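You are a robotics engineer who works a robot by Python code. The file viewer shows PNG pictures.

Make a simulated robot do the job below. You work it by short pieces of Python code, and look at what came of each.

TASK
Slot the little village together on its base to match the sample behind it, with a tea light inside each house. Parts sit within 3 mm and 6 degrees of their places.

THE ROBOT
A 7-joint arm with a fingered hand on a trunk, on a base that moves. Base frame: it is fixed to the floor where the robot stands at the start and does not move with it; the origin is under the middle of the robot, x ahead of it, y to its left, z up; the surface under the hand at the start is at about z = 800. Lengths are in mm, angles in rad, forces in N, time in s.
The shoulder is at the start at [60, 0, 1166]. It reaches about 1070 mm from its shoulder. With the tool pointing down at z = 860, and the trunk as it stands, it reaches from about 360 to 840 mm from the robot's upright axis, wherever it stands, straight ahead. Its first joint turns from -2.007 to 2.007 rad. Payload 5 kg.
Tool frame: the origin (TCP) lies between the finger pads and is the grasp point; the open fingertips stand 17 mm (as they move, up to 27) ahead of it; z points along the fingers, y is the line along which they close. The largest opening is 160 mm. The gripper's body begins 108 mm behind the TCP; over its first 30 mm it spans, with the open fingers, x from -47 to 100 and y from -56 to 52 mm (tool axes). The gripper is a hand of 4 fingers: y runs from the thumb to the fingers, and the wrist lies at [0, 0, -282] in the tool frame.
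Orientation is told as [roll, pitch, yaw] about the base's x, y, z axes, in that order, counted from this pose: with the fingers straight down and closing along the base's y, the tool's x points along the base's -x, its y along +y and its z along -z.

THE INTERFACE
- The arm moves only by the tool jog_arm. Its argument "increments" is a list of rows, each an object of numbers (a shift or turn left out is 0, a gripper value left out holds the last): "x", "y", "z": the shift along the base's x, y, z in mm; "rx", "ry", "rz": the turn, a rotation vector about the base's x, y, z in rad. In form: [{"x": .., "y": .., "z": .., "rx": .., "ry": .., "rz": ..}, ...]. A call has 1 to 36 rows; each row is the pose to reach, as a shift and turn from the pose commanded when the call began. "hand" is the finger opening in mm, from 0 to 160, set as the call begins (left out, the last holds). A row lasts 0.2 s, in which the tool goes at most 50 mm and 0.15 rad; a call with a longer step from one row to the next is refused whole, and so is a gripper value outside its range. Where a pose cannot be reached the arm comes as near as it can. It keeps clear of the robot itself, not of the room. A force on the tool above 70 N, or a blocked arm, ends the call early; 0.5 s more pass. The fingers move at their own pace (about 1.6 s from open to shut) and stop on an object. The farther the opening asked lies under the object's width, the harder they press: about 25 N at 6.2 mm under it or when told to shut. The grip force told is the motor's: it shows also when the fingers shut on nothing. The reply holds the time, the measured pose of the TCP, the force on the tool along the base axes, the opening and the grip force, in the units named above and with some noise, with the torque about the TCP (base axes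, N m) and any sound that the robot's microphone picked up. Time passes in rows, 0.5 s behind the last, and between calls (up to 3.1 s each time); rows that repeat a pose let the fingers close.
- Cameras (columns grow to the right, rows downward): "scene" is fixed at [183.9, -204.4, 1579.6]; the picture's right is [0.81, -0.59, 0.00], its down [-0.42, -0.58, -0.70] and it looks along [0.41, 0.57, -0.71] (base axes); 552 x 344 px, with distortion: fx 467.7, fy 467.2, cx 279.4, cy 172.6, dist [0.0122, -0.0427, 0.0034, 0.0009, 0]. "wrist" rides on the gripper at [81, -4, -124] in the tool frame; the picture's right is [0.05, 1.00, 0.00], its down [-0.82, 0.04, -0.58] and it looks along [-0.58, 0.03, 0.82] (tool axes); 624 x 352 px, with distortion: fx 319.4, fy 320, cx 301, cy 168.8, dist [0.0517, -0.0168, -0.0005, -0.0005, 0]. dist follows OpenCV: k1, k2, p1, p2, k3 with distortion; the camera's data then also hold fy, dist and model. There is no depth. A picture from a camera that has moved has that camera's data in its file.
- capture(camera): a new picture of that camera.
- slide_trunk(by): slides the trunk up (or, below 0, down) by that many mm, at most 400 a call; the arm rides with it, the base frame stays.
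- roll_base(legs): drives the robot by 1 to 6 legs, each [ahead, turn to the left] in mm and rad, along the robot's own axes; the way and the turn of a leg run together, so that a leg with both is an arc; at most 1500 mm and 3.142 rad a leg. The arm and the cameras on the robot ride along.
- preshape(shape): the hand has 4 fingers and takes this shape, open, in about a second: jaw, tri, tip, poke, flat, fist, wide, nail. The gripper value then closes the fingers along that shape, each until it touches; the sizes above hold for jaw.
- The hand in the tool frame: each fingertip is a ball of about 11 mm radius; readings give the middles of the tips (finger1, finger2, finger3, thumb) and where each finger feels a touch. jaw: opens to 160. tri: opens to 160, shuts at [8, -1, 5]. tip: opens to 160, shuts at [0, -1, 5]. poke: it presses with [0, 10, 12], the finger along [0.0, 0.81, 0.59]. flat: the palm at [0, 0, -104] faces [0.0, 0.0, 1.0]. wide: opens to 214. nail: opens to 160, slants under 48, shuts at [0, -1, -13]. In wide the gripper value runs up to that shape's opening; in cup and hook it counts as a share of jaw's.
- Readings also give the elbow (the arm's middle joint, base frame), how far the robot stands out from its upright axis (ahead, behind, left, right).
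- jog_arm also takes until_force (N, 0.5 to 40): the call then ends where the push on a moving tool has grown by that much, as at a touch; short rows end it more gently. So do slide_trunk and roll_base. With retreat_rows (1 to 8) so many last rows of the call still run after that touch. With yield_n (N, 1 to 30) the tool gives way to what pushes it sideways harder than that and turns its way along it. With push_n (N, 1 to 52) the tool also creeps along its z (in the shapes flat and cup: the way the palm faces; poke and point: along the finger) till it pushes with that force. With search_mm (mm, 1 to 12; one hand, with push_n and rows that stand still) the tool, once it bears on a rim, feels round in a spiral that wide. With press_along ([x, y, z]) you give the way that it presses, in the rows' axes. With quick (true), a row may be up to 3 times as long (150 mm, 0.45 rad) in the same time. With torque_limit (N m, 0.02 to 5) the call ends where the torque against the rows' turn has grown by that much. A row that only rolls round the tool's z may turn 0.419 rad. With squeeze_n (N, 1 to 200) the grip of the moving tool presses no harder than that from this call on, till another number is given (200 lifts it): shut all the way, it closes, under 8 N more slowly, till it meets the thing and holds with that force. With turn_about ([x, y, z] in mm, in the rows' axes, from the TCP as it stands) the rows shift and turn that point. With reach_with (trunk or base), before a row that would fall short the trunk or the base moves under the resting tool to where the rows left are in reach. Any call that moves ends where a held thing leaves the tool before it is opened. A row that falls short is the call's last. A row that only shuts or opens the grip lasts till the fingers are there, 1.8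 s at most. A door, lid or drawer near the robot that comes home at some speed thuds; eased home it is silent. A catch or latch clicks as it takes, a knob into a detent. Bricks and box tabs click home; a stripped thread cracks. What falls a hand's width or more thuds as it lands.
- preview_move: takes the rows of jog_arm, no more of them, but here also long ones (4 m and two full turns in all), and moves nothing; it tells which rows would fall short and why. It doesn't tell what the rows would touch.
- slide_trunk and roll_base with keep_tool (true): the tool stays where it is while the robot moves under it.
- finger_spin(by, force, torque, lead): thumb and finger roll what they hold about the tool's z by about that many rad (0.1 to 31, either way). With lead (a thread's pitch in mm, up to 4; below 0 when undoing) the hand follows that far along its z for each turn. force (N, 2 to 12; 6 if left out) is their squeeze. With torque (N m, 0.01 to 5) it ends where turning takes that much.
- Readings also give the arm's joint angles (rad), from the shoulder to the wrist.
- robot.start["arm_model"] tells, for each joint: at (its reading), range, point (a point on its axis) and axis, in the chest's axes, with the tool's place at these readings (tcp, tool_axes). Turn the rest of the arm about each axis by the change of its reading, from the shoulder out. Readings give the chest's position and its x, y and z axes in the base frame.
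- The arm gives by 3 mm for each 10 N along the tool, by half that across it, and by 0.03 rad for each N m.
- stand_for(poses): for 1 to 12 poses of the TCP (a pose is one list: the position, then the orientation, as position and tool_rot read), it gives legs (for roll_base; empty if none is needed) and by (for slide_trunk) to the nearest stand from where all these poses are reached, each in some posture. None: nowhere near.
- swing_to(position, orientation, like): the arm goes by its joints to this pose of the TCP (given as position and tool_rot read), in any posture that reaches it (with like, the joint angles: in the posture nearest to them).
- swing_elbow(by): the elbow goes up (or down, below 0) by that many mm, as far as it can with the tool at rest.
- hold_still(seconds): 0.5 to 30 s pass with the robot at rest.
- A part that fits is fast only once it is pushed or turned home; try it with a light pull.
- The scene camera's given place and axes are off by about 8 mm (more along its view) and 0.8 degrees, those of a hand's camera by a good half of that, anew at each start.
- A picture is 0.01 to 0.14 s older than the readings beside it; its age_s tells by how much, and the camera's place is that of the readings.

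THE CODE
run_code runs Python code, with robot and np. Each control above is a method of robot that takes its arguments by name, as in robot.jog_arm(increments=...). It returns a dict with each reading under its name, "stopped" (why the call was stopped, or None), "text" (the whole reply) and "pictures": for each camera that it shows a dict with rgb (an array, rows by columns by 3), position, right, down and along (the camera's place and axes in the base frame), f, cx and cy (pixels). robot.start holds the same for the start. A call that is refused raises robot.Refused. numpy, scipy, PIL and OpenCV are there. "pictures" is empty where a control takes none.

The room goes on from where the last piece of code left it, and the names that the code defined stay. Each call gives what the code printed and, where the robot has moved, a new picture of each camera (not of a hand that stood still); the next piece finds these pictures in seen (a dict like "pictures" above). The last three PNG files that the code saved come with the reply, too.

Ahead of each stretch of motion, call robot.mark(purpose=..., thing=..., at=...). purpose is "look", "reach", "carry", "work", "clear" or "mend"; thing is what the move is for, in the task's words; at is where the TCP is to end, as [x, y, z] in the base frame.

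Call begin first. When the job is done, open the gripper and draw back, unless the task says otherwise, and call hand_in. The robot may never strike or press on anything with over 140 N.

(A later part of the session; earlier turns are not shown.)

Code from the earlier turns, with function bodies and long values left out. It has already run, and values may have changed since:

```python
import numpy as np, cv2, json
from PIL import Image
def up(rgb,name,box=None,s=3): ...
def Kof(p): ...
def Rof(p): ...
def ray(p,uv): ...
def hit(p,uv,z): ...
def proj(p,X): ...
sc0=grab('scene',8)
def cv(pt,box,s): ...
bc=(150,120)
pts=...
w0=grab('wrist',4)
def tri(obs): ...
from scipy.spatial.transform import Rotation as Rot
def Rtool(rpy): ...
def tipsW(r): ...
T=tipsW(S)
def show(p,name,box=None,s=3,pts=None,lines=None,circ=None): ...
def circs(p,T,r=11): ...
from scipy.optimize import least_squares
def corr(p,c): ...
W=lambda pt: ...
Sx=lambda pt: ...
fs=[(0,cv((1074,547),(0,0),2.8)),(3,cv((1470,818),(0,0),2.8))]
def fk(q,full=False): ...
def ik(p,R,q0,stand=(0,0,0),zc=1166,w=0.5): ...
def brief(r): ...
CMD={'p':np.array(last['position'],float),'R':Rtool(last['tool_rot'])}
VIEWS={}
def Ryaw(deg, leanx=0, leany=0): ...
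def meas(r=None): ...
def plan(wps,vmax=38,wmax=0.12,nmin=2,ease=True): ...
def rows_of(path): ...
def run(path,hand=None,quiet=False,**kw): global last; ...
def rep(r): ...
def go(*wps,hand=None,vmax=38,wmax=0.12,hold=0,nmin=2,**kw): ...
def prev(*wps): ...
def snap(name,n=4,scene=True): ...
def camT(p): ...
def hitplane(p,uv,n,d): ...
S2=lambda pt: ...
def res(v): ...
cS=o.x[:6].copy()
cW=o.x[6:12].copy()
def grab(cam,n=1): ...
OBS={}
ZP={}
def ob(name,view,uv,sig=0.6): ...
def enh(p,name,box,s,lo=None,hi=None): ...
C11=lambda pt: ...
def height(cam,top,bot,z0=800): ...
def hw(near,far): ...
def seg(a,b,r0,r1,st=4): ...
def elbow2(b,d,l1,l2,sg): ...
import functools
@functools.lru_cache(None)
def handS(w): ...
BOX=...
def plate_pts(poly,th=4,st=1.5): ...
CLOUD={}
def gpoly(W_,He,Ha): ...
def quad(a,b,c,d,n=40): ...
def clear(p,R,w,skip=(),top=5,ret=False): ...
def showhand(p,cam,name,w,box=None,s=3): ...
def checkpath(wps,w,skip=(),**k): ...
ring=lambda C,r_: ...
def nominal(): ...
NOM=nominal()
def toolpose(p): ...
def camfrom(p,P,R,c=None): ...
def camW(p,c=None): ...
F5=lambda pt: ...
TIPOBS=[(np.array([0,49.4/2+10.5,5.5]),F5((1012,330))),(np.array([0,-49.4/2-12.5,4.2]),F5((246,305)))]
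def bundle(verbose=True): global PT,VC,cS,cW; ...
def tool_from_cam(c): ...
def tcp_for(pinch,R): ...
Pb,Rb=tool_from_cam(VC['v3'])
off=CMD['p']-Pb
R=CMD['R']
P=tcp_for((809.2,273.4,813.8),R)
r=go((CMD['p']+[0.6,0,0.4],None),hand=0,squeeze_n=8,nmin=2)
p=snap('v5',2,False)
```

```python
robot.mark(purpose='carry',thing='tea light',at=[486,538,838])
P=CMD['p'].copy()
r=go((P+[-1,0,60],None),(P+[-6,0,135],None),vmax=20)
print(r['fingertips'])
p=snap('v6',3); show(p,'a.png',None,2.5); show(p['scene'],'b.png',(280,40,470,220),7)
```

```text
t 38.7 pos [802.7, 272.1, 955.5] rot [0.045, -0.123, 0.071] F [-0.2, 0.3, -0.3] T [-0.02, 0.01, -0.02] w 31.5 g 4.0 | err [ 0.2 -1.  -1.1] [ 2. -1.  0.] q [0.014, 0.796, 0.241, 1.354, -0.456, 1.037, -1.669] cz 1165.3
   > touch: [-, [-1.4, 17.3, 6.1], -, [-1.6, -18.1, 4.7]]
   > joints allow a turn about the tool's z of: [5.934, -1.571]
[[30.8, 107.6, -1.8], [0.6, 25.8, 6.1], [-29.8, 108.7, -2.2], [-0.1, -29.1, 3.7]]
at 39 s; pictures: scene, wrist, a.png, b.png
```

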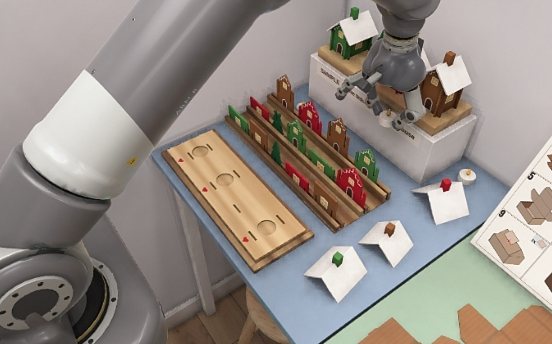

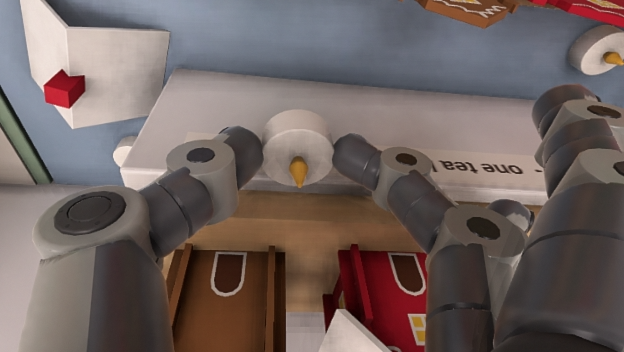

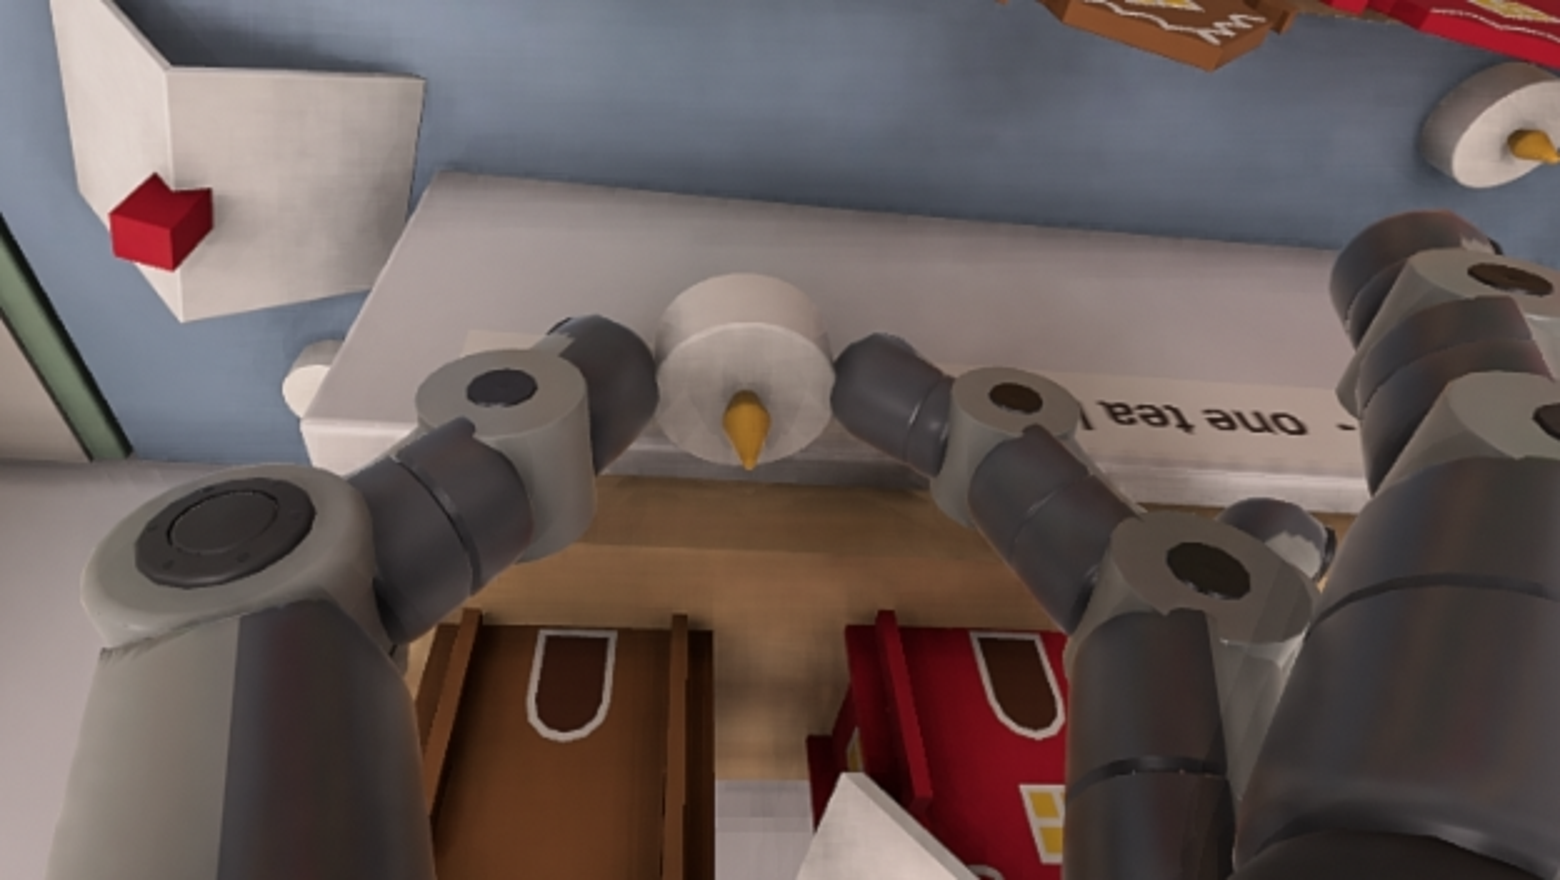

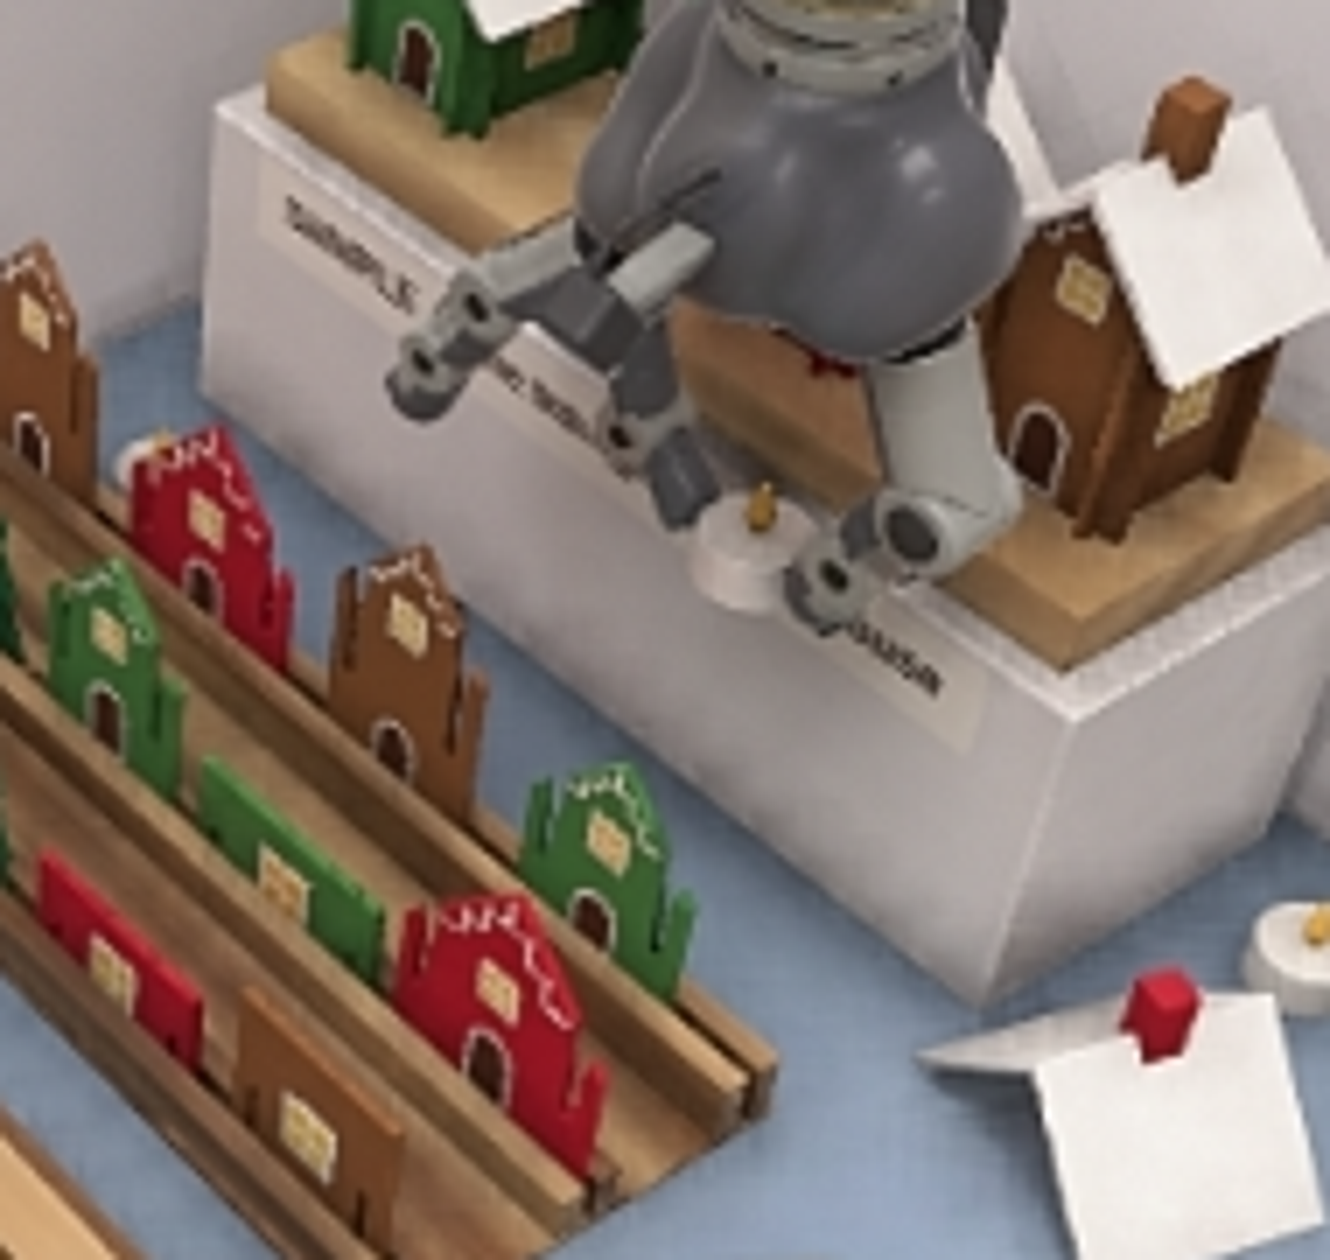

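```python
cT=corr(NOM,cW)
for k,(u,x) in {'i dist':((1510,279),41),'f dist':((1016,397),11),'f mid':((1208,570),12),'t dist':((501,387),14),'t mid':((226,532),15)}.items(): print(k,hitplane(cT,W(u),[1,0,0],x))
RL=Ryaw(4,3,-7)@Ryaw(4).T; RLt=Ryaw(4).T@Ryaw(4,3,-7)   # lean in tool frame
def Rtl(yaw): return Ryaw(yaw)@RLt
def pv(wps):
    path=[(np.array(p,float),R) for p,R in wps]
    r=robot.preview_move(increments=rows_of(path)); print(r['text'])
pv([((700,290,990),Rtl(-60)),((600,330,990),Rtl(-150)),((520,380,990),Rtl(-230)),((486,538,950),Rtl(-270)),((486,538,838),Rtl(-270)),((600,450,980),Ryaw(-270)),((745,353,915),Ryaw(-270)),((461,538,915),Ryaw(-270)),((745,550,915),Ryaw(-270))])
pv([((700,290,990),Rtl(40)),((520,380,990),Rtl(80)),((486,538,950),Rtl(90)),((486,538,838),Rtl(90)),((600,450,980),Ryaw(90)),((745,353,915),Ryaw(90)),((461,538,915),Ryaw(90)),((745,550,915),Ryaw(90)),((612,238,875),Ryaw(90))])
```

```text
i dist [[ 41.   95.5 -27.5]]
f dist [[ 11.  44. -13.]]
f mid [[ 12.   56.8 -52.1]]
t dist [[ 14.  -37.9 -20.4]]
t mid [[ 15.  -60.2 -54. ]]
every row is in reach
fingertips at the last pose, as now bent (base frame): [[637.0, 520.0, 917.0], [719.0, 550.0, 909.0], [636.0, 580.0, 917.0], [774.0, 549.0, 911.0]]
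every row is in reach
fingertips at the last pose, as now bent (base frame): [[504.0, 208.0, 877.0], [586.0, 238.0, 869.0], [503.0, 268.0, 877.0], [641.0, 237.0, 871.0]]
at 39 s; pictures: scene, wrist
```

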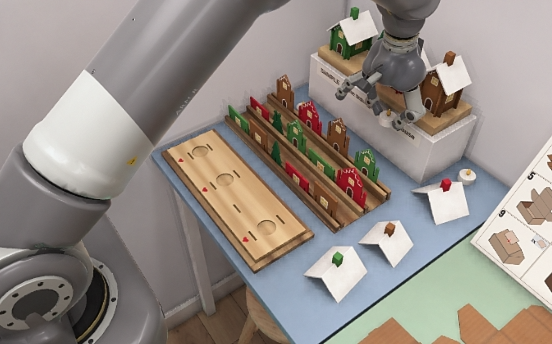

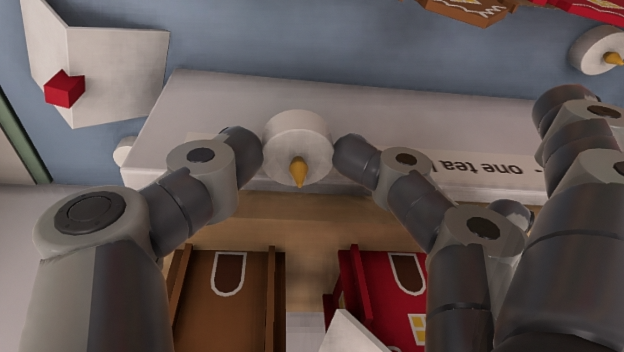

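```python
@functools.lru_cache(None)
def handS(w,idle=0):
    S_=[];L=[]
    def add(s,l): S_.append(s);L.extend([l]*len(s))
    t=np.array([w/2+10.5,5.8]);d=t+[17.5,-19];b=np.array([38,-101.]);m=elbow2(b,d,54,41.5,1)
    add(seg([0,*t],[0,*d],10.8,11),'tipF');add(seg([0,*d],[0,*m],11.5,12),'fing');add(seg([0,*m],[0,*b],12.5,13),'fing')
    t=np.array([-w/2-12.5,4.2]);d=t+[-8.5,-24];b=np.array([-36,-103.]);m=elbow2(b,d,56,41,-1)
    add(seg([0,*t],[0,*d],12.5,13),'tipT');add(np.array([[0,t[0]-4,14,5]]),'tipT');add(seg([0,*d],[0,*m],14,15.5),'thumb');add(seg([0,*m],[0,*b],16.5,16),'thumb')
    for x in (-30,30):
        if idle in (0,1): add(seg([x,124.5,-15],[x,40,-101],11,13),'idleO')
        if idle in (0,2): add(seg([x,108,-2],[x,96,-27],11,11.5),'idleC');add(seg([x,96,-27],[x,40,-101],11.5,13),'idleC')
    for z,hx,y0,y1,r in [(-118,37,-45,42,11),(-135,32,-40,38,17),(-155,28,-33,33,19),(-185,18,-18,18,22),(-230,22,-22,22,22),(-280,25,-25,25,25)]:
        g=[[x,y,z,r] for x in np.linspace(-hx,hx,7) for y in np.linspace(y0,y1,7) if (abs(x/hx)**3+abs((y-(y0+y1)/2)/((y1-y0)/2))**3)<=(1.3 if z>-170 else 1.01)]
        add(np.array(g),'body')
    add(np.array([[83+x,-4+y,-127+z,10] for x in(-8,8) for y in(-10,0,10) for z in(-8,8)]),'cam');add(seg([45,-4,-140],[80,-4,-135],10,10),'cam')
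    return np.vstack(S_),np.array(L)
wps=[((740,272,975),Rtl(25)),((600,275,970),Rtl(70)),((495,290,935),Rtl(90))]
checkpath(wps,32)
r=go(*wps,vmax=32)
p=snap('v7',6); show(p,'a.png',None,2.5)
```

```text
clear: [('smpbase', (21.6, 'idleC', [799.0, 273.0, 958.0])), ('ped', (33.3, 'tipT', [799.0, 273.0, 958.0])), ('smp', (33.9, 'body', [799.0, 273.0, 958.0])), ('gBrM', (38.9, 'idleC', [799.0, 273.0, 958.0])), ('gRdM', (52.3, 'tipT', [656.0, 273.0, 973.0]))]
t 42.4 pos [495.0, 290.0, 934.8] rot [0.043, -0.131, 1.564] F [0.0, 0.3, -0.1] T [0.05, 0.02, -0.02] w 30.6 g 3.9 | err [ 0.   0.  -0.2] [ 6. -1. -4.] q [0.503, 0.405, 0.796, 2.278, -0.443, 0.693, -2.84] cz 1165.6
   > touch: [-, [-1.3, 17.3, 5.9], -, [-1.7, -17.8, 5.1]]
   > joints allow a turn about the tool's z of: [6.283, -0.698]
at 42 s; pictures: scene, wrist, a.png
```

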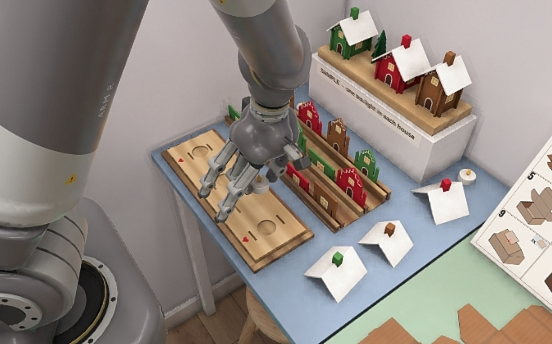

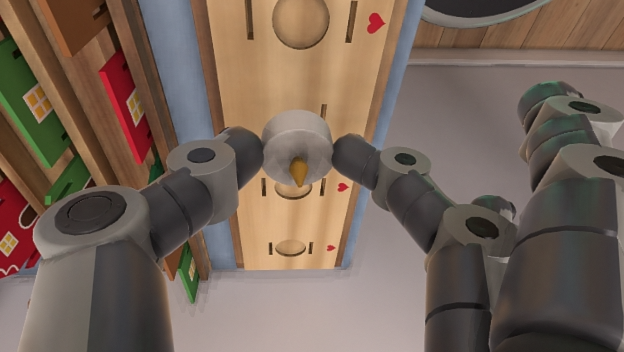

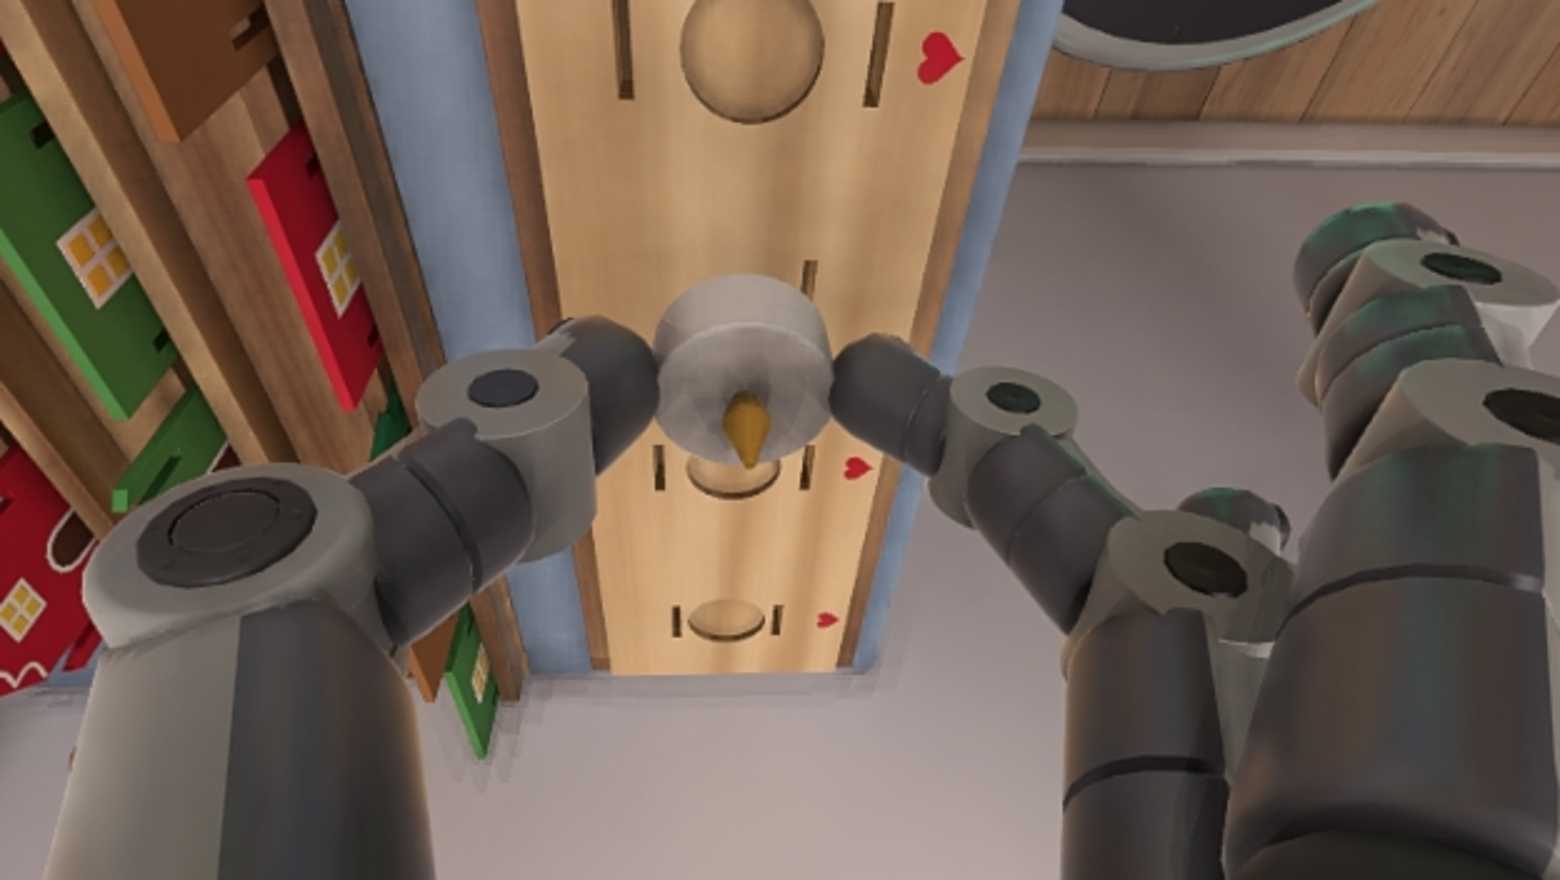

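```python
r=go(((490,430,905),Rtl(90)))
p=snap('v8',6); show(p,'a.png',None,2.5)
wps=[((487,533,885),Rtl(90))]
checkpath(wps,32)
r=go(*wps)
p=snap('v9',6); show(p,'b.png',None,2.5)
```

```text
t 44.1 pos [488.8, 429.4, 904.2] rot [0.047, -0.13, 1.562] F [-0.1, -1.0, -0.2] T [0.02, -0.01, 0.0] w 32.2 g 3.8 | err [-1.2 -0.6 -0.8] [ 5.  3. -6.] q [0.063, 0.555, 0.686, 2.14, -0.56, 0.649, -2.423] cz 1165.6
   > touch: [-, [-1.0, 17.1, 6.7], -, [-1.6, -17.9, 5.9]]
   > joints allow a turn about the tool's z of: [6.283, -0.873]
clear: [('base', (44.7, 'tipT', [487.0, 533.0, 885.0])), ('frame', (52.7, 'tipT', [487.0, 533.0, 885.0])), ('wallL', (56.8, 'idleC', [487.0, 533.0, 885.0])), ('table', (64.7, 'tipT', [487.0, 533.0, 885.0])), ('rail1', (89.5, 'tipT', [487.0, 533.0, 885.0]))]
t 45.6 pos [486.7, 533.8, 884.7] rot [0.047, -0.13, 1.562] F [-0.2, 0.8, -0.9] T [0.01, -0.02, 0.04] w 32.2 g 3.7 | err [-0.3  0.8 -0.3] [ 5.  3. -6.] q [-0.209, 0.686, 0.618, 1.955, -0.63, 0.688, -2.231] cz 1165.6
   > touch: [-, [-1.4, 16.7, 6.0], -, [-1.5, -17.7, 4.9]]
   > joints allow a turn about the tool's z of: [6.283, -1.047]
at 46 s; pictures: scene, wrist, a.png, b.png
```

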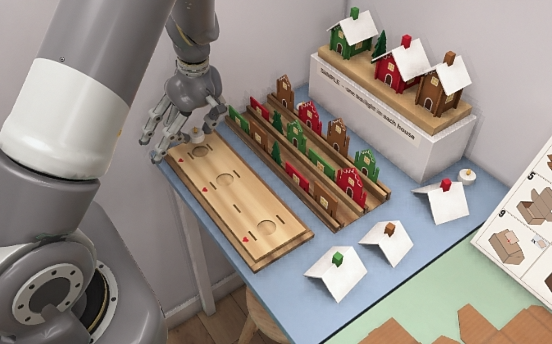

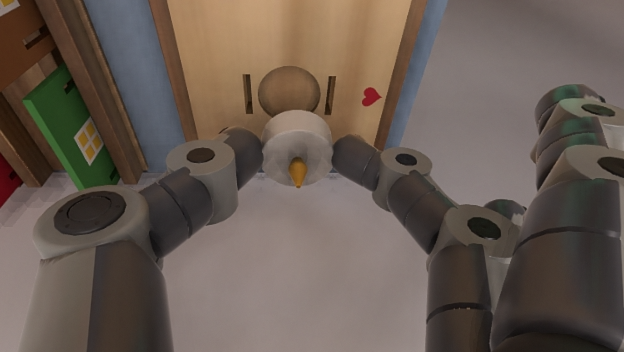

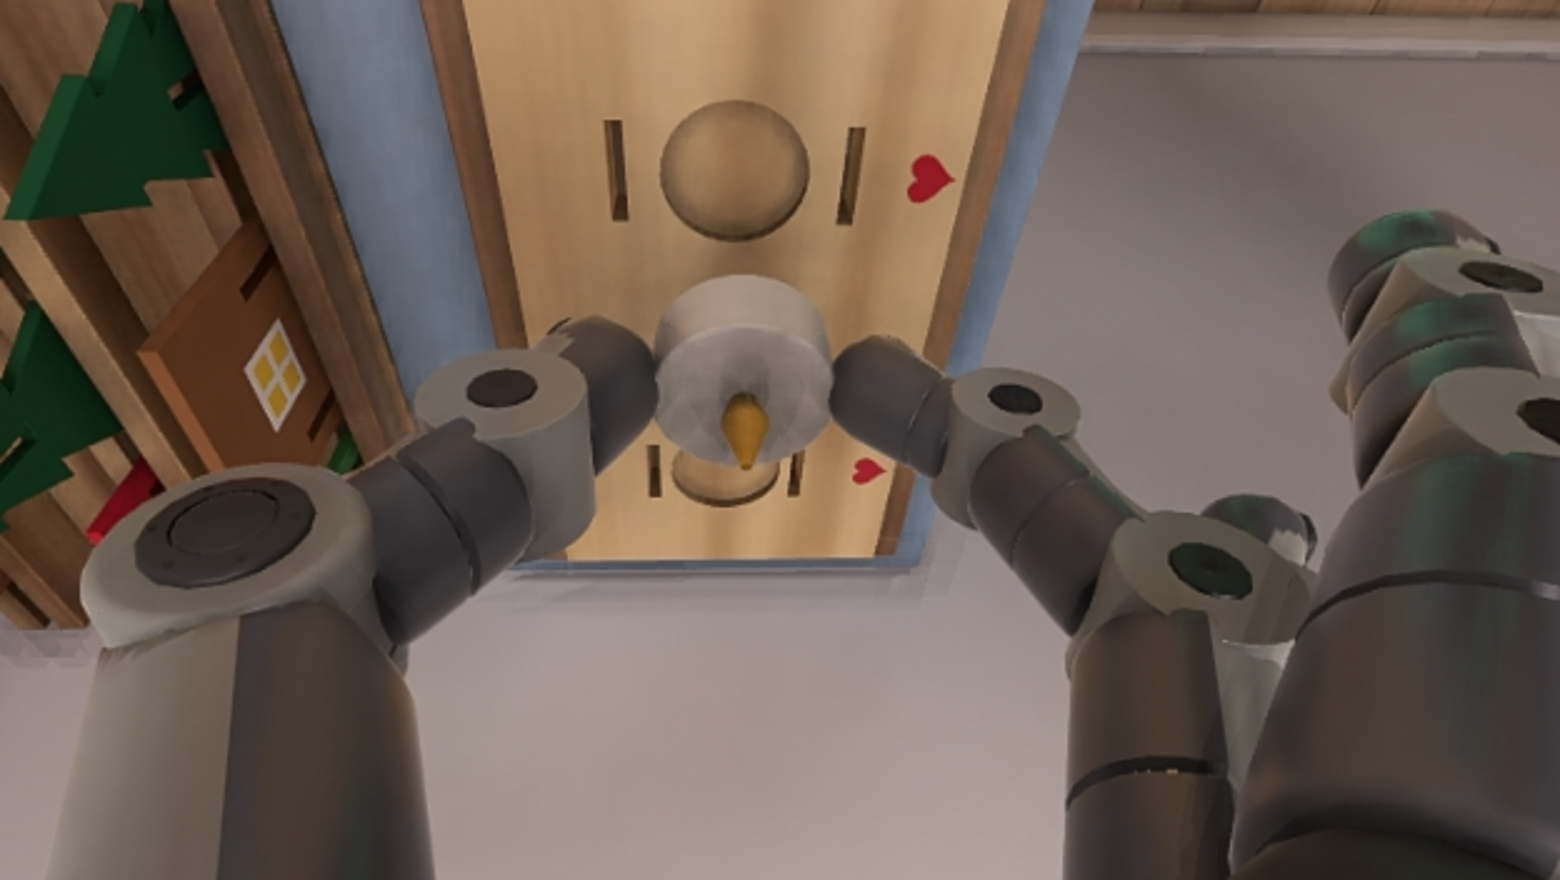

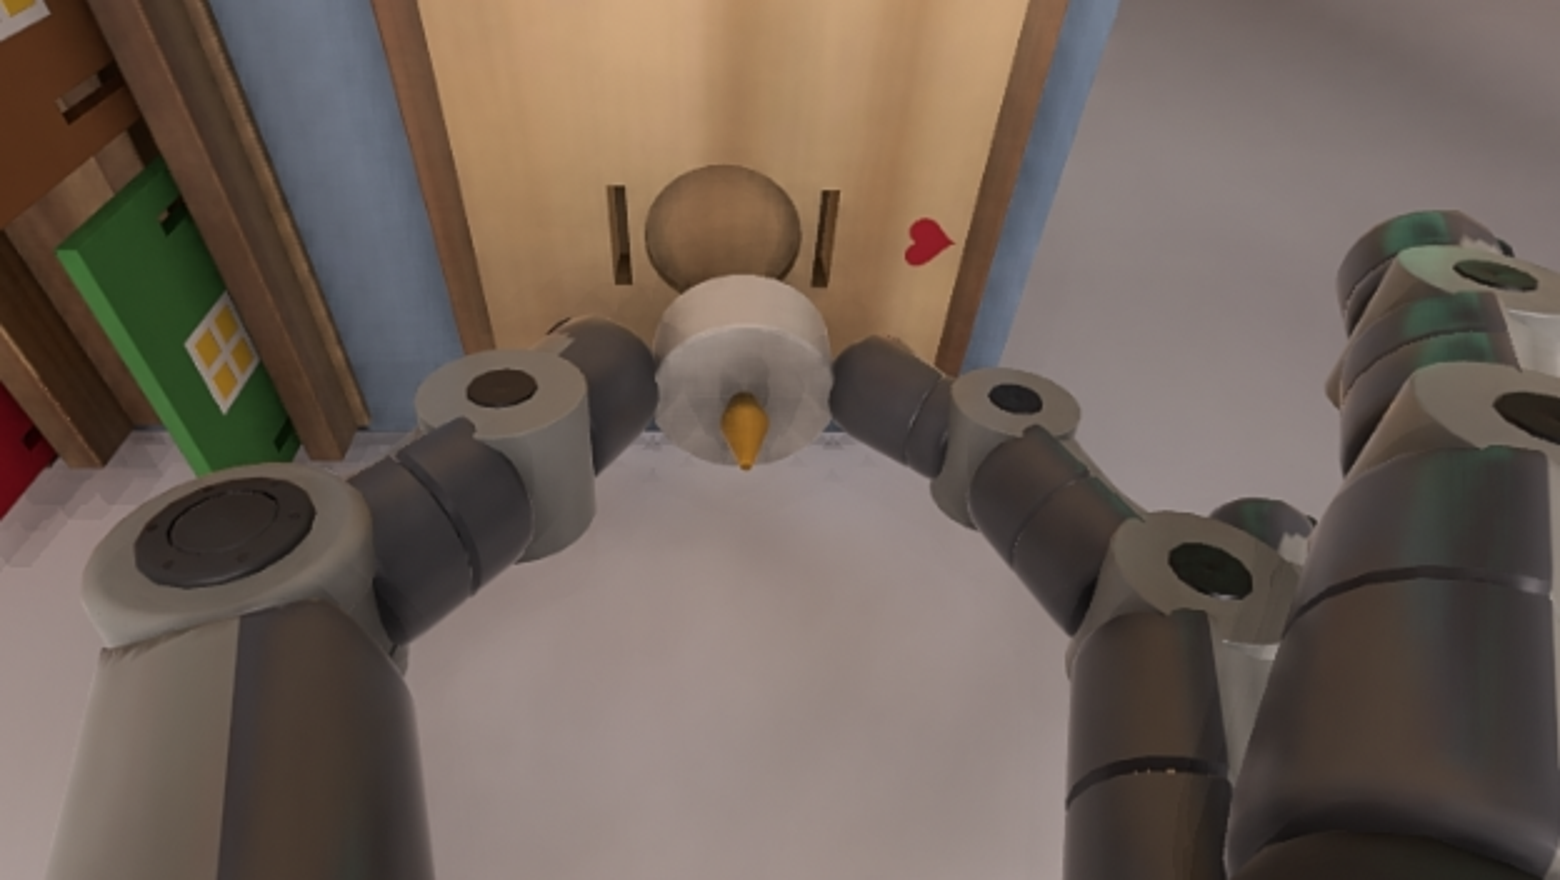

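```python
from scipy.ndimage import map_coordinates, gaussian_filter, gaussian_filter1d
def imgof(c,mode='rgb'):
    a=c['rgbf']
    if mode=='log': return 60*np.log(a+12)
    return a
def find_edges(img,uv,nrm,rad,minG=3,pol=None,sigw=None):
    t=np.c_[-nrm[:,1],nrm[:,0]]; s=np.arange(-rad-1.5,rad+1.51,0.25)
    prof=0
    for k in (-1,0,1):
        xy=uv[:,None,:]+s[None,:,None]*nrm[:,None,:]+0.7*k*t[:,None,:]
        prof=prof+np.stack([map_coordinates(img[...,ch],[xy[...,1],xy[...,0]],order=1,mode='nearest') for ch in range(img.shape[2])],-1)/3
    g=gaussian_filter1d(prof,1.8,axis=1,order=1)*4
    if pol is None: G=np.linalg.norm(g,axis=2)/np.sqrt(img.shape[2])
    else:
        pol=np.asarray(pol,float)
        G=np.maximum((g*(pol[:,None,:] if pol.ndim==2 else pol)).sum(2),0)
    wgt=np.exp(-0.5*(s/(sigw or rad*0.9))**2)*(np.abs(s)<=rad)
    pk=np.zeros_like(G,bool); pk[:,1:-1]=(G[:,1:-1]>=G[:,:-2])&(G[:,1:-1]>=G[:,2:])
    i=np.clip((G*wgt*pk).argmax(1),1,len(s)-2); n=np.arange(len(uv))
    a,b,c=G[n,i-1],G[n,i],G[n,i+1]; d=np.clip(0.5*(a-c)/np.minimum(a-2*b+c,-1e-6),-1,1)
    return s[i]+0.25*d,b,(b>minG)&pk[n,i]&(np.abs(s[i])<=rad)
def occl_hand(c,X,P,R,w,extra=None,margin=1.5):
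    Sx_,L=handS(int(round(w)),2 if w<40 else 0); k=~np.isin(L,['cam','body']); C=Sx_[k,:3]@R.T+P; r=Sx_[k,3]+margin
    if extra is not None: C=np.vstack([C,extra[:,:3]]); r=np.r_[r,extra[:,3]]
    o=np.array(c['position']); d=X-o; D=np.linalg.norm(d,axis=1); d/=D[:,None]
    t=d@(C-o).T; dist2=((C-o)**2).sum(1)[None]-t*t
    return ((dist2<r[None]**2)&(t<D[:,None]+3)&(t>0)).any(1)
def edge_fit(cams,model,x0,sig,rads=(4,2.5,1.5,1.2),occ=None,mode='rgb',minG=3,pxs=0.3,xp=None,verbose=False):
    x=np.array(x0,float); xp=x.copy() if xp is None else np.array(xp,float); sig=np.array(sig,float); free=sig>0
    for rad in rads:
        E=[]
        for ci,c in enumerate(cams):
            m=model(x,c); P,Tn,vis=m[:3]; pol=m[3] if len(m)>3 else None
            uv=proj(c,P); tt=proj(c,P+0.2*Tn)-uv; ln=np.linalg.norm(tt,axis=1); tt/=ln[:,None]+1e-9; nr=np.c_[tt[:,1],-tt[:,0]]
            H,Wd=c['rgbf'].shape[:2]
            ok=vis&(uv[:,0]>2)&(uv[:,0]<Wd-3)&(uv[:,1]>2)&(uv[:,1]<H-3)&((P-c['position'])@c['along']>20)
            if occ is not None: ok&=~occ(c,P)
            idx=np.where(ok)[0]
            if len(idx)==0: continue
            d,G,good=find_edges(imgof(c,mode),uv[idx],nr[idx],rad,minG,None if pol is None else pol[idx])
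            idx,d,G=idx[good],d[good],G[good]
            w=np.sqrt(np.minimum(G/(4*minG),1)*np.minimum(ln[idx]/0.2/1.5,1))
            E.append((ci,idx,uv[idx]+d[:,None]*nr[idx],nr[idx],w))
        def f(z):
            y=x.copy(); y[free]=z; r=[]
            for ci,idx,q,nr,w in E: r.append(w*((proj(cams[ci],model(y,cams[ci])[0][idx])-q)*nr).sum(1)/pxs)
            r=np.concatenate(r) if r else np.zeros(0); k=max(1,rad/2.)
            r=np.sign(r)*k*np.sqrt(np.log1p((r/k)**2))/1.5
            return np.r_[r,(z-xp[free])/sig[free]]
        o=least_squares(f,x[free],x_scale=sig[free],max_nfev=25); x[free]=o.x
    sd=np.zeros(len(x)); sd[free]=np.sqrt(np.diag(np.linalg.inv(o.jac.T@o.jac)))
    rs=np.concatenate([((proj(cams[ci],model(x,cams[ci])[0][idx])-q)*nr).sum(1) for ci,idx,q,nr,w in E]) if E else np.zeros(1)
    return x,sd,dict(E=E,n=len(rs),mad=float(np.median(np.abs(rs))))
def polyline(V,st=1.0,closed=True,trim=0.8):
    V=np.array(V,float);P=[];Tn=[]
    for a,b in zip(V,np.roll(V,-1,0)) if closed else zip(V[:-1],V[1:]):
        P.append((a,b))
    return P
def samp(segs,ns,trim=0.7):
    P=[];Tn=[]
    for (a,b),n in zip(segs,ns):
        L=np.linalg.norm(b-a);u=(b-a)/L;tr=min(trim,L*0.3);t=np.linspace(tr,L-tr,n)[:,None];P.append(a+u*t);Tn.append(np.tile(u,(n,1)))
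    return np.vstack(P),np.vstack(Tn)
def slot_corners(x,z):
    cx,cy,L,w,a=x; u=np.array([-np.sin(a),np.cos(a),0]); v=np.array([np.cos(a),np.sin(a),0]); c=np.array([cx,cy,z])
    return np.array([c-u*L/2-v*w/2,c-u*L/2+v*w/2,c+u*L/2+v*w/2,c+u*L/2-v*w/2])
def slot_model(z):
    def m(x,c):
        P,Tn=samp(polyline(slot_corners(x,z)),[4,22,4,22],1.0)
        return P,Tn,np.ones(len(P),bool),np.tile([-.58,-.58,-.58],(len(P),1))*-1*SGN
    return m
SGN=1
def circ_model(z,n=80):
    a=np.linspace(0,2*np.pi,n,endpoint=False)
    def m(x,c): return np.c_[x[0]+x[2]*np.cos(a),x[1]+x[2]*np.sin(a),np.full(n,z)],np.c_[-np.sin(a),np.cos(a),0*a],np.ones(n,bool),np.tile([.58,.58,.58],(n,1))*SGN
    return m
def mkocc(p,w,extraT=None):
    P,R=toolpose(p); ex=None if extraT is None else np.c_[extraT[:,:3]@R.T+P,extraT[:,3]]
    return lambda c,X: occl_hand(c,X,P,R,w,ex)
TLX=np.array([[0,0,8,21.],[0,0,14,21],[-1,0,-12,6]])
ZB=820
init={'v7':{'C1':(878,55),'C2':(623,47),'B1':(807,468),'B2':(659,468),'A1':(777,620),'A2':(677,621),'Cc':(752,53),'Ac':(726,620),'Bc':(733,468)},
'v8':{'B1':(851,176),'B2':(616,171),'A1':(796,472),'A2':(654,471),'Bc':(735,171),'Ac':(726,470)},
'v9':{'A1':(825,238),'A2':(620,235),'Ac':(723,234)}}
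for SGN in (-1,1):
    c=camW(VIEWS['v8']); X=hit(c,W(init['v8']['B1']),ZB)[0]
    print(SGN,edge_fit([c],slot_model(ZB),[X[0],X[1],27,4.5,0],[3,3,2,1,.03],rads=(2,1.5,1.2))[::2][0],)
    print({k:v for k,v in edge_fit([c],slot_model(ZB),[X[0],X[1],27,4.5,0],[3,3,2,1,.03],rads=(2,1.5,1.2))[2].items() if k!='E'})
```

```text
-1 [458.5 428.3  26.9   4.3   0. ]
{'n': 52, 'mad': 0.07123097072304774}
1 [457.  427.8  27.    4.6   0. ]
{'n': 40, 'mad': 0.0820748961355944}
at 46 s; pictures: none, as the robot has not moved
```

```python
SGN=-1
np.set_printoptions(precision=2)
def add_base_obs(vn,feats,w=32,extra=TLX,pix=None,ZB=None):
    ZB=ZB or ZBASE
    p=VIEWS[vn]; c=camW(p); oc=mkocc(p,w,extra); L=[]
    for k in feats:
        X=hit(c,pix[k],ZB)[0] if pix else np.mean([PT[k+str(i)] for i in range(4)],0) if k[1]!='c' else PT[k]
        dist=np.linalg.norm(X-c['position']); sg=0.2+0.0007*dist
        if k[1]=='c':
            x,sd,inf=edge_fit([c],circ_model(ZB),[X[0],X[1],20],[3,3,1],rads=(3,2,1.5),occ=oc)
            if inf['n']>35: ob(k,vn,proj(c,[x[0],x[1],ZB])[0],sg); L.append(proj(c,ring([x[0],x[1],ZB],x[2])))
        else:
            x,sd,inf=edge_fit([c],slot_model(ZB),[X[0],X[1],27,4.4,0],[3,3,2,1,.03],rads=(2,1.5,1.2),occ=oc)
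            if inf['n']>40:
                for i,u in enumerate(proj(c,slot_corners(x,ZB))): ob(k+str(i),vn,u,sg)
                L.append(proj(c,slot_corners(x,ZB)[[0,1,2,3,0]]))
        print(vn,k,x,inf['n'],round(inf['mad'],2))
    return L
ZBASE=820
for vn in init: add_base_obs(vn,init[vn],pix={k:W(u) for k,u in init[vn].items()})
# scene view
scn=dict(VC['scene'])
for k,(a,b) in {'A1':('A1a','A1b'),'A2':('A2a','A2b'),'B1':('B1a','B1b'),'B2':('B2a','B2b'),'C1':('C1a','C1b'),'C2':('C2a','C2b'),'T1':('Ta','Tb')}.items():
    X=hit(scn,[cv(pts[a],bc,8),cv(pts[b],bc,8)],820).mean(0)
    x,sd,inf=edge_fit([scn],slot_model(820),[X[0],X[1],27,4.4,0],[3,3,0.1,0.1,.01],rads=(1.5,1.2)); print('scene',k,x)
    for i,u in enumerate(proj(scn,slot_corners(x,820))): ob(k+str(i),'scene',u,0.5)
c=camW(w0); X=hit(c,W((1420,38)),820)[0]
x,sd,inf=edge_fit([c],slot_model(820),[X[0],X[1],27,4.4,0],[3,3,0.3,0.3,.03],rads=(1.5,1.2)); print('w0',x)
for i,u in enumerate(proj(c,slot_corners(x,820))): ob('C2'+str(i),'w0',u,0.5)
OBS.pop('p4')
for k,(a,b) in {'wRdN1':((248,180),None),}.items(): pass
NOM=nominal()
bundle(False)
for k in ['A1','A2','B1','B2','C1','C2']: print(k,np.mean([PT[k+str(i)] for i in range(4)],0),np.array([PT[k+str(i)] for i in range(4)]).T)
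for k in ['Ac','Bc']: print(k,PT[k])
for v in ['v7','v8','v9']: print(v,tool_from_cam(VC[v])[0]-VIEWS[v]['cmd']['p'],toolpose(VIEWS[v])[0]-VIEWS[v]['cmd']['p'])
```

```text
v7 C1 [455.77 268.31  27.07   4.35  -0.  ] 46 0.09
v7 C2 [524.29 268.52  27.02   4.3    0.  ] 42 0.07
v7 B1 [459.52 429.67  26.93   4.18  -0.  ] 28 0.1
v7 B2 [520.02 430.11  26.67   4.18   0.01] 52 0.09
v7 A1 [464.27 541.08  26.87   4.35   0.  ] 52 0.08
v7 A2 [514.77 541.81  27.5    3.92  -0.  ] 52 0.07
v7 Cc [489.98 268.41  19.3 ] 56 0.08
v7 Ac [489.57 541.37  19.28] 80 0.06
v7 Bc [489.76 429.85  19.39] 35 0.07
v8 B1 [458.5  428.32  26.89   4.35   0.  ] 52 0.07
v8 B2 [519.19 428.5   27.21   4.37  -0.  ] 52 0.06
v8 A1 [463.32 539.9   26.91   4.32  -0.01] 25 0.11
v8 A2 [513.75 540.04  26.89   4.07  -0.  ] 52 0.11
v8 Bc [488.81 428.35  19.31] 80 0.05
v8 Ac [488.65 539.81  19.23] 41 0.04
v9 A1 [463.6  539.24  26.88   4.35   0.  ] 45 0.08
v9 A2 [514.41 539.56  27.28   4.4    0.  ] 52 0.11
v9 Ac [489.03 539.52  19.39] 54 0.06
scene A1 [463.67 536.46  27.     4.4    0.  ]
scene A2 [513.91 536.82  27.     4.4    0.  ]
scene B1 [459.35 426.    27.     4.4    0.  ]
scene B2 [519.57 426.16  27.     4.4    0.  ]
scene C1 [456.25 264.97  27.     4.39   0.  ]
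scene C2 [524.6  265.86  27.     4.4    0.  ]
scene T1 [467.86 341.29  27.     4.4    0.  ]
w0 [524.69 265.52  26.95   4.32  -0.  ]
[[  82.     -3.79 -124.8 ]
 [  83.12   -4.54 -123.83]
 [  82.46   -3.88 -124.08]
 [  83.46   -5.48 -124.1 ]
 [  81.18   -2.56 -123.53]
 [  82.82   -4.17 -124.5 ]
 [  82.83   -4.02 -124.51]
 [  83.07   -2.96 -125.09]
 [  81.92   -3.55 -123.73]
 [  80.63   -4.18 -125.04]
 [  81.29   -2.6  -124.65]] [  82.25   -3.79 -124.35] [0.88 0.82 0.51] [1.65 1.5  0.95]
cS [  2.48   7.22   0.9  -19.9   -5.    -1.58] cW [ 0.07 -0.97  0.23 -5.99  5.94  6.48] sd [0.53 0.43 0.89 1.81 1.82 1.71] dz -0.12471927508155138 1.5394556019873007 cost 50.85836378362172
tips [array([-1.05, -0.2 ]), array([0.33, 0.51])]
A1 [463.63 537.6  821.72] [[461.48 465.81 465.77 461.45]
 [524.29 524.28 550.91 550.94]
 [821.69 821.71 821.75 821.72]]
A2 [513.96 537.75 821.91] [[511.85 516.1  516.07 511.83]
 [524.2  524.15 551.28 551.37]
 [822.   822.08 821.83 821.74]]
B1 [459.02 426.86 822.05] [[456.86 461.2  461.19 456.85]
 [413.59 413.56 440.12 440.18]
 [821.88 821.96 822.23 822.11]]
B2 [519.28 427.05 821.98] [[517.11 521.39 521.46 517.16]
 [413.38 413.33 440.7  440.78]
 [822.33 822.43 821.63 821.51]]
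C1 [455.57 266.68 821.57] [[453.37 457.72 457.78 453.43]
 [253.25 253.22 280.1  280.13]
 [821.47 821.52 821.68 821.61]]
C2 [523.76 266.9  821.59] [[521.65 525.94 525.88 521.59]
 [253.52 253.52 280.28 280.28]
 [821.44 821.43 821.74 821.74]]
Ac [488.87 537.96 821.54]
Traceback (most recent call last):
  File "code29", line 35, in <module>
    for k in ['Ac','Bc']: print(k,PT[k])
                                  ~~^^^
KeyError: 'Bc'
at 46 s; pictures: none, as the robot has not moved
```

```python
ZBASE=821.8
SITE={k:np.mean([PT[k+str(i)] for i in range(4)],0) for k in ['A1','A2','B1','B2','C1','C2']}
def camTool(p):
    n=corr(NOM,cW); q=dict(p); q['position']=n['position']; q['right'],q['down'],q['along']=Rof(n); return q
aa=np.linspace(0,2*np.pi,90,endpoint=False)
def tl_model(Rup):
    # x: top centre(3), r, h, tilt a,b ; Rup columns: e1,e2,up
    def m(x,c):
        Rm=Rot.from_rotvec(Rup@[x[5],x[6],0]).as_matrix()@Rup
        e=np.c_[np.cos(aa),np.sin(aa),0*aa]@Rm.T; t=np.c_[-np.sin(aa),np.cos(aa),0*aa]@Rm.T
        A=x[:3]+x[3]*e; B=A-x[4]*Rm[:,2]
        return np.vstack([A,B]),np.vstack([t,t]),np.r_[np.ones(len(A),bool),((c['position']-B)*e).sum(1)>10]
    return m
def drawfit(cams,model,x,inf,name,box,s,ci=0):
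    c=cams[ci]; m=model(x,c); uv=proj(c,m[0][m[2]])
    im=show(c,None,box,s); box=box or (0,0)
    f=lambda q:(int(round(((q[0]-box[0]+0.5)*s-0.5)*16)),int(round(((q[1]-box[1]+0.5)*s-0.5)*16)))
    for q in uv:
        if np.abs(q).max()<2000: cv2.circle(im,f(q),16,(0,255,255),-1,cv2.LINE_AA,4)
    for e in inf['E']:
        if e[0]==ci:
            for q in e[2]: cv2.circle(im,f(q),12,(255,0,255),-1,cv2.LINE_AA,4)
    if name: Image.fromarray(im).save(name)
    return im
P5,R5=toolpose(VIEWS['v5']); top0=R5.T@(np.array([809,273.4,819.6])-P5); print(top0)
cams=[camTool(VIEWS[k]) for k in ('v9','v7','v6')]
oc=lambda c,X: occl_hand(c,X,np.zeros(3),np.eye(3),32,margin=0.5)
x,sd,inf=edge_fit(cams,tl_model(R5.T),[*top0,17.8,19,0,0],[3,3,0.5,0.5,2,.03,.03],occ=oc,minG=2)
print(x,sd,inf['n'],inf['mad']); drawfit(cams,tl_model(R5.T),x,inf,'a.png',(240,90,360,200),9); TLT=x.copy()
print('wall',[hit(VC['v7'],W(u),z)[0] for u,z in [((1300,122),0),((1300,163),90),((1300,163),80),((1300,150),80)]])
print('table edge',hit(VC['v8'],[W((520,573)),W((915,569))],800))
```

```text
[-1.12  0.26  1.84]
[-1.39 -0.27  1.89 17.57 15.92 -0.01 -0.02] [0.33 0.03 0.49 0.08 0.14 0.   0.  ] 330 0.17180953320003145
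wall [array([-304.92,  612.69,    0.  ]), array([-263.96,  628.6 ,   90.  ]), array([-271.98,  633.17,   80.  ]), array([-262.6 ,  616.02,   80.  ])]
table edge [[576.21 625.27 800.  ]
 [399.97 625.41 800.  ]]
at 46 s; pictures: a.png
```

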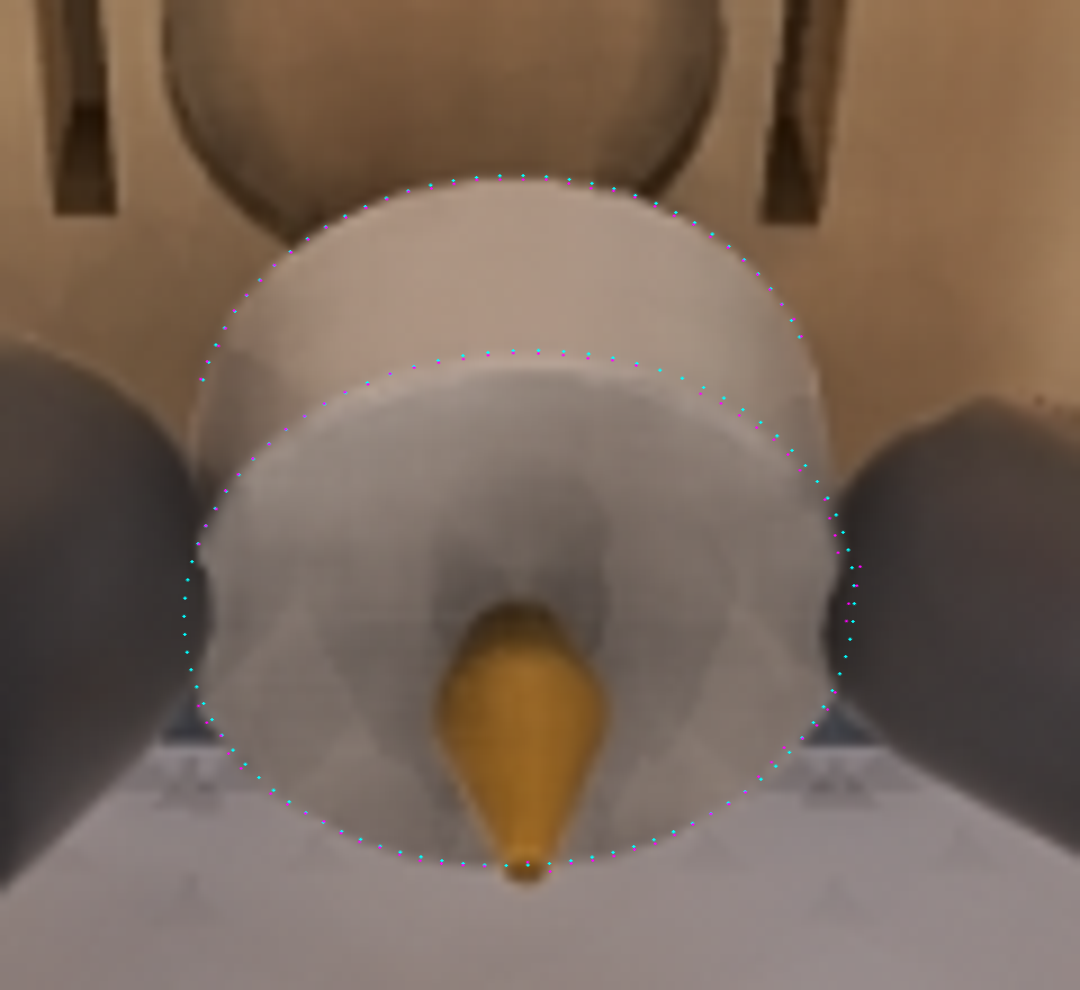

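```python
BOX['base']=([427,215,800],[551,590,821.8]); BOX['frame']=([414,202,800],[564,603,812])
up_t=R5.T@[0,0,1.]; bot_t=np.array([-3.2,-0.2,4.6])-16.8*up_t
Pb,Rb=tool_from_cam(VC['v9']); off=CMD['p']-Pb; print('off',off)
R=Ryaw(90)@(Ryaw(4).T@Ryaw(4,1.3,-7))
P=np.array([488.85,537.85,ZBASE])-R@bot_t+off
print(P,clear(P,R,32))
r=go((P+[0,0,5],R),vmax=20)
p=snap('v10',4); c=camW(p)
Pm,Rm=toolpose(p); b=Pm+Rm@bot_t; print('bottom',b)
Ls=add_base_obs('v10',['A1','A2'])
show(c,'a.png',(220,80,380,210),8,lines=[proj(c,ring([488.85,537.85,ZBASE],19.2))]+Ls)
```

```text
off [ 1.06 -1.28  0.18]
[489.27 532.81 842.95] [(1.8, 'base', 'tipT'), (11.6, 'frame', 'tipT'), (23.6, 'table', 'tipT'), (56.8, 'wallL', 'idleC'), (68.4, 'rail1', 'thumb')]
t 46.9 pos [487.8, 532.6, 847.9] rot [0.015, -0.132, 1.565] F [0.0, -0.6, -1.3] T [0.01, 0.02, 0.02] w 32.2 g 3.9 | err [-1.5 -0.2 -0. ] [ 9.  1. -5.] q [-0.274, 0.738, 0.541, 1.967, -0.679, 0.576, -2.133] cz 1165.6
   > touch: [-, [-0.9, 16.7, 6.0], -, [-2.1, -17.6, 5.4]]
   > joints allow a turn about the tool's z of: [6.283, -1.047]
bottom [488.53 537.28 826.1 ]
v10 A1 [463.7  537.67  26.99   4.39   0.  ] 20 0.04
v10 A2 [513.9  537.77  27.     4.29   0.01] 17 0.08
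at 47 s; pictures: scene, wrist, a.png
```

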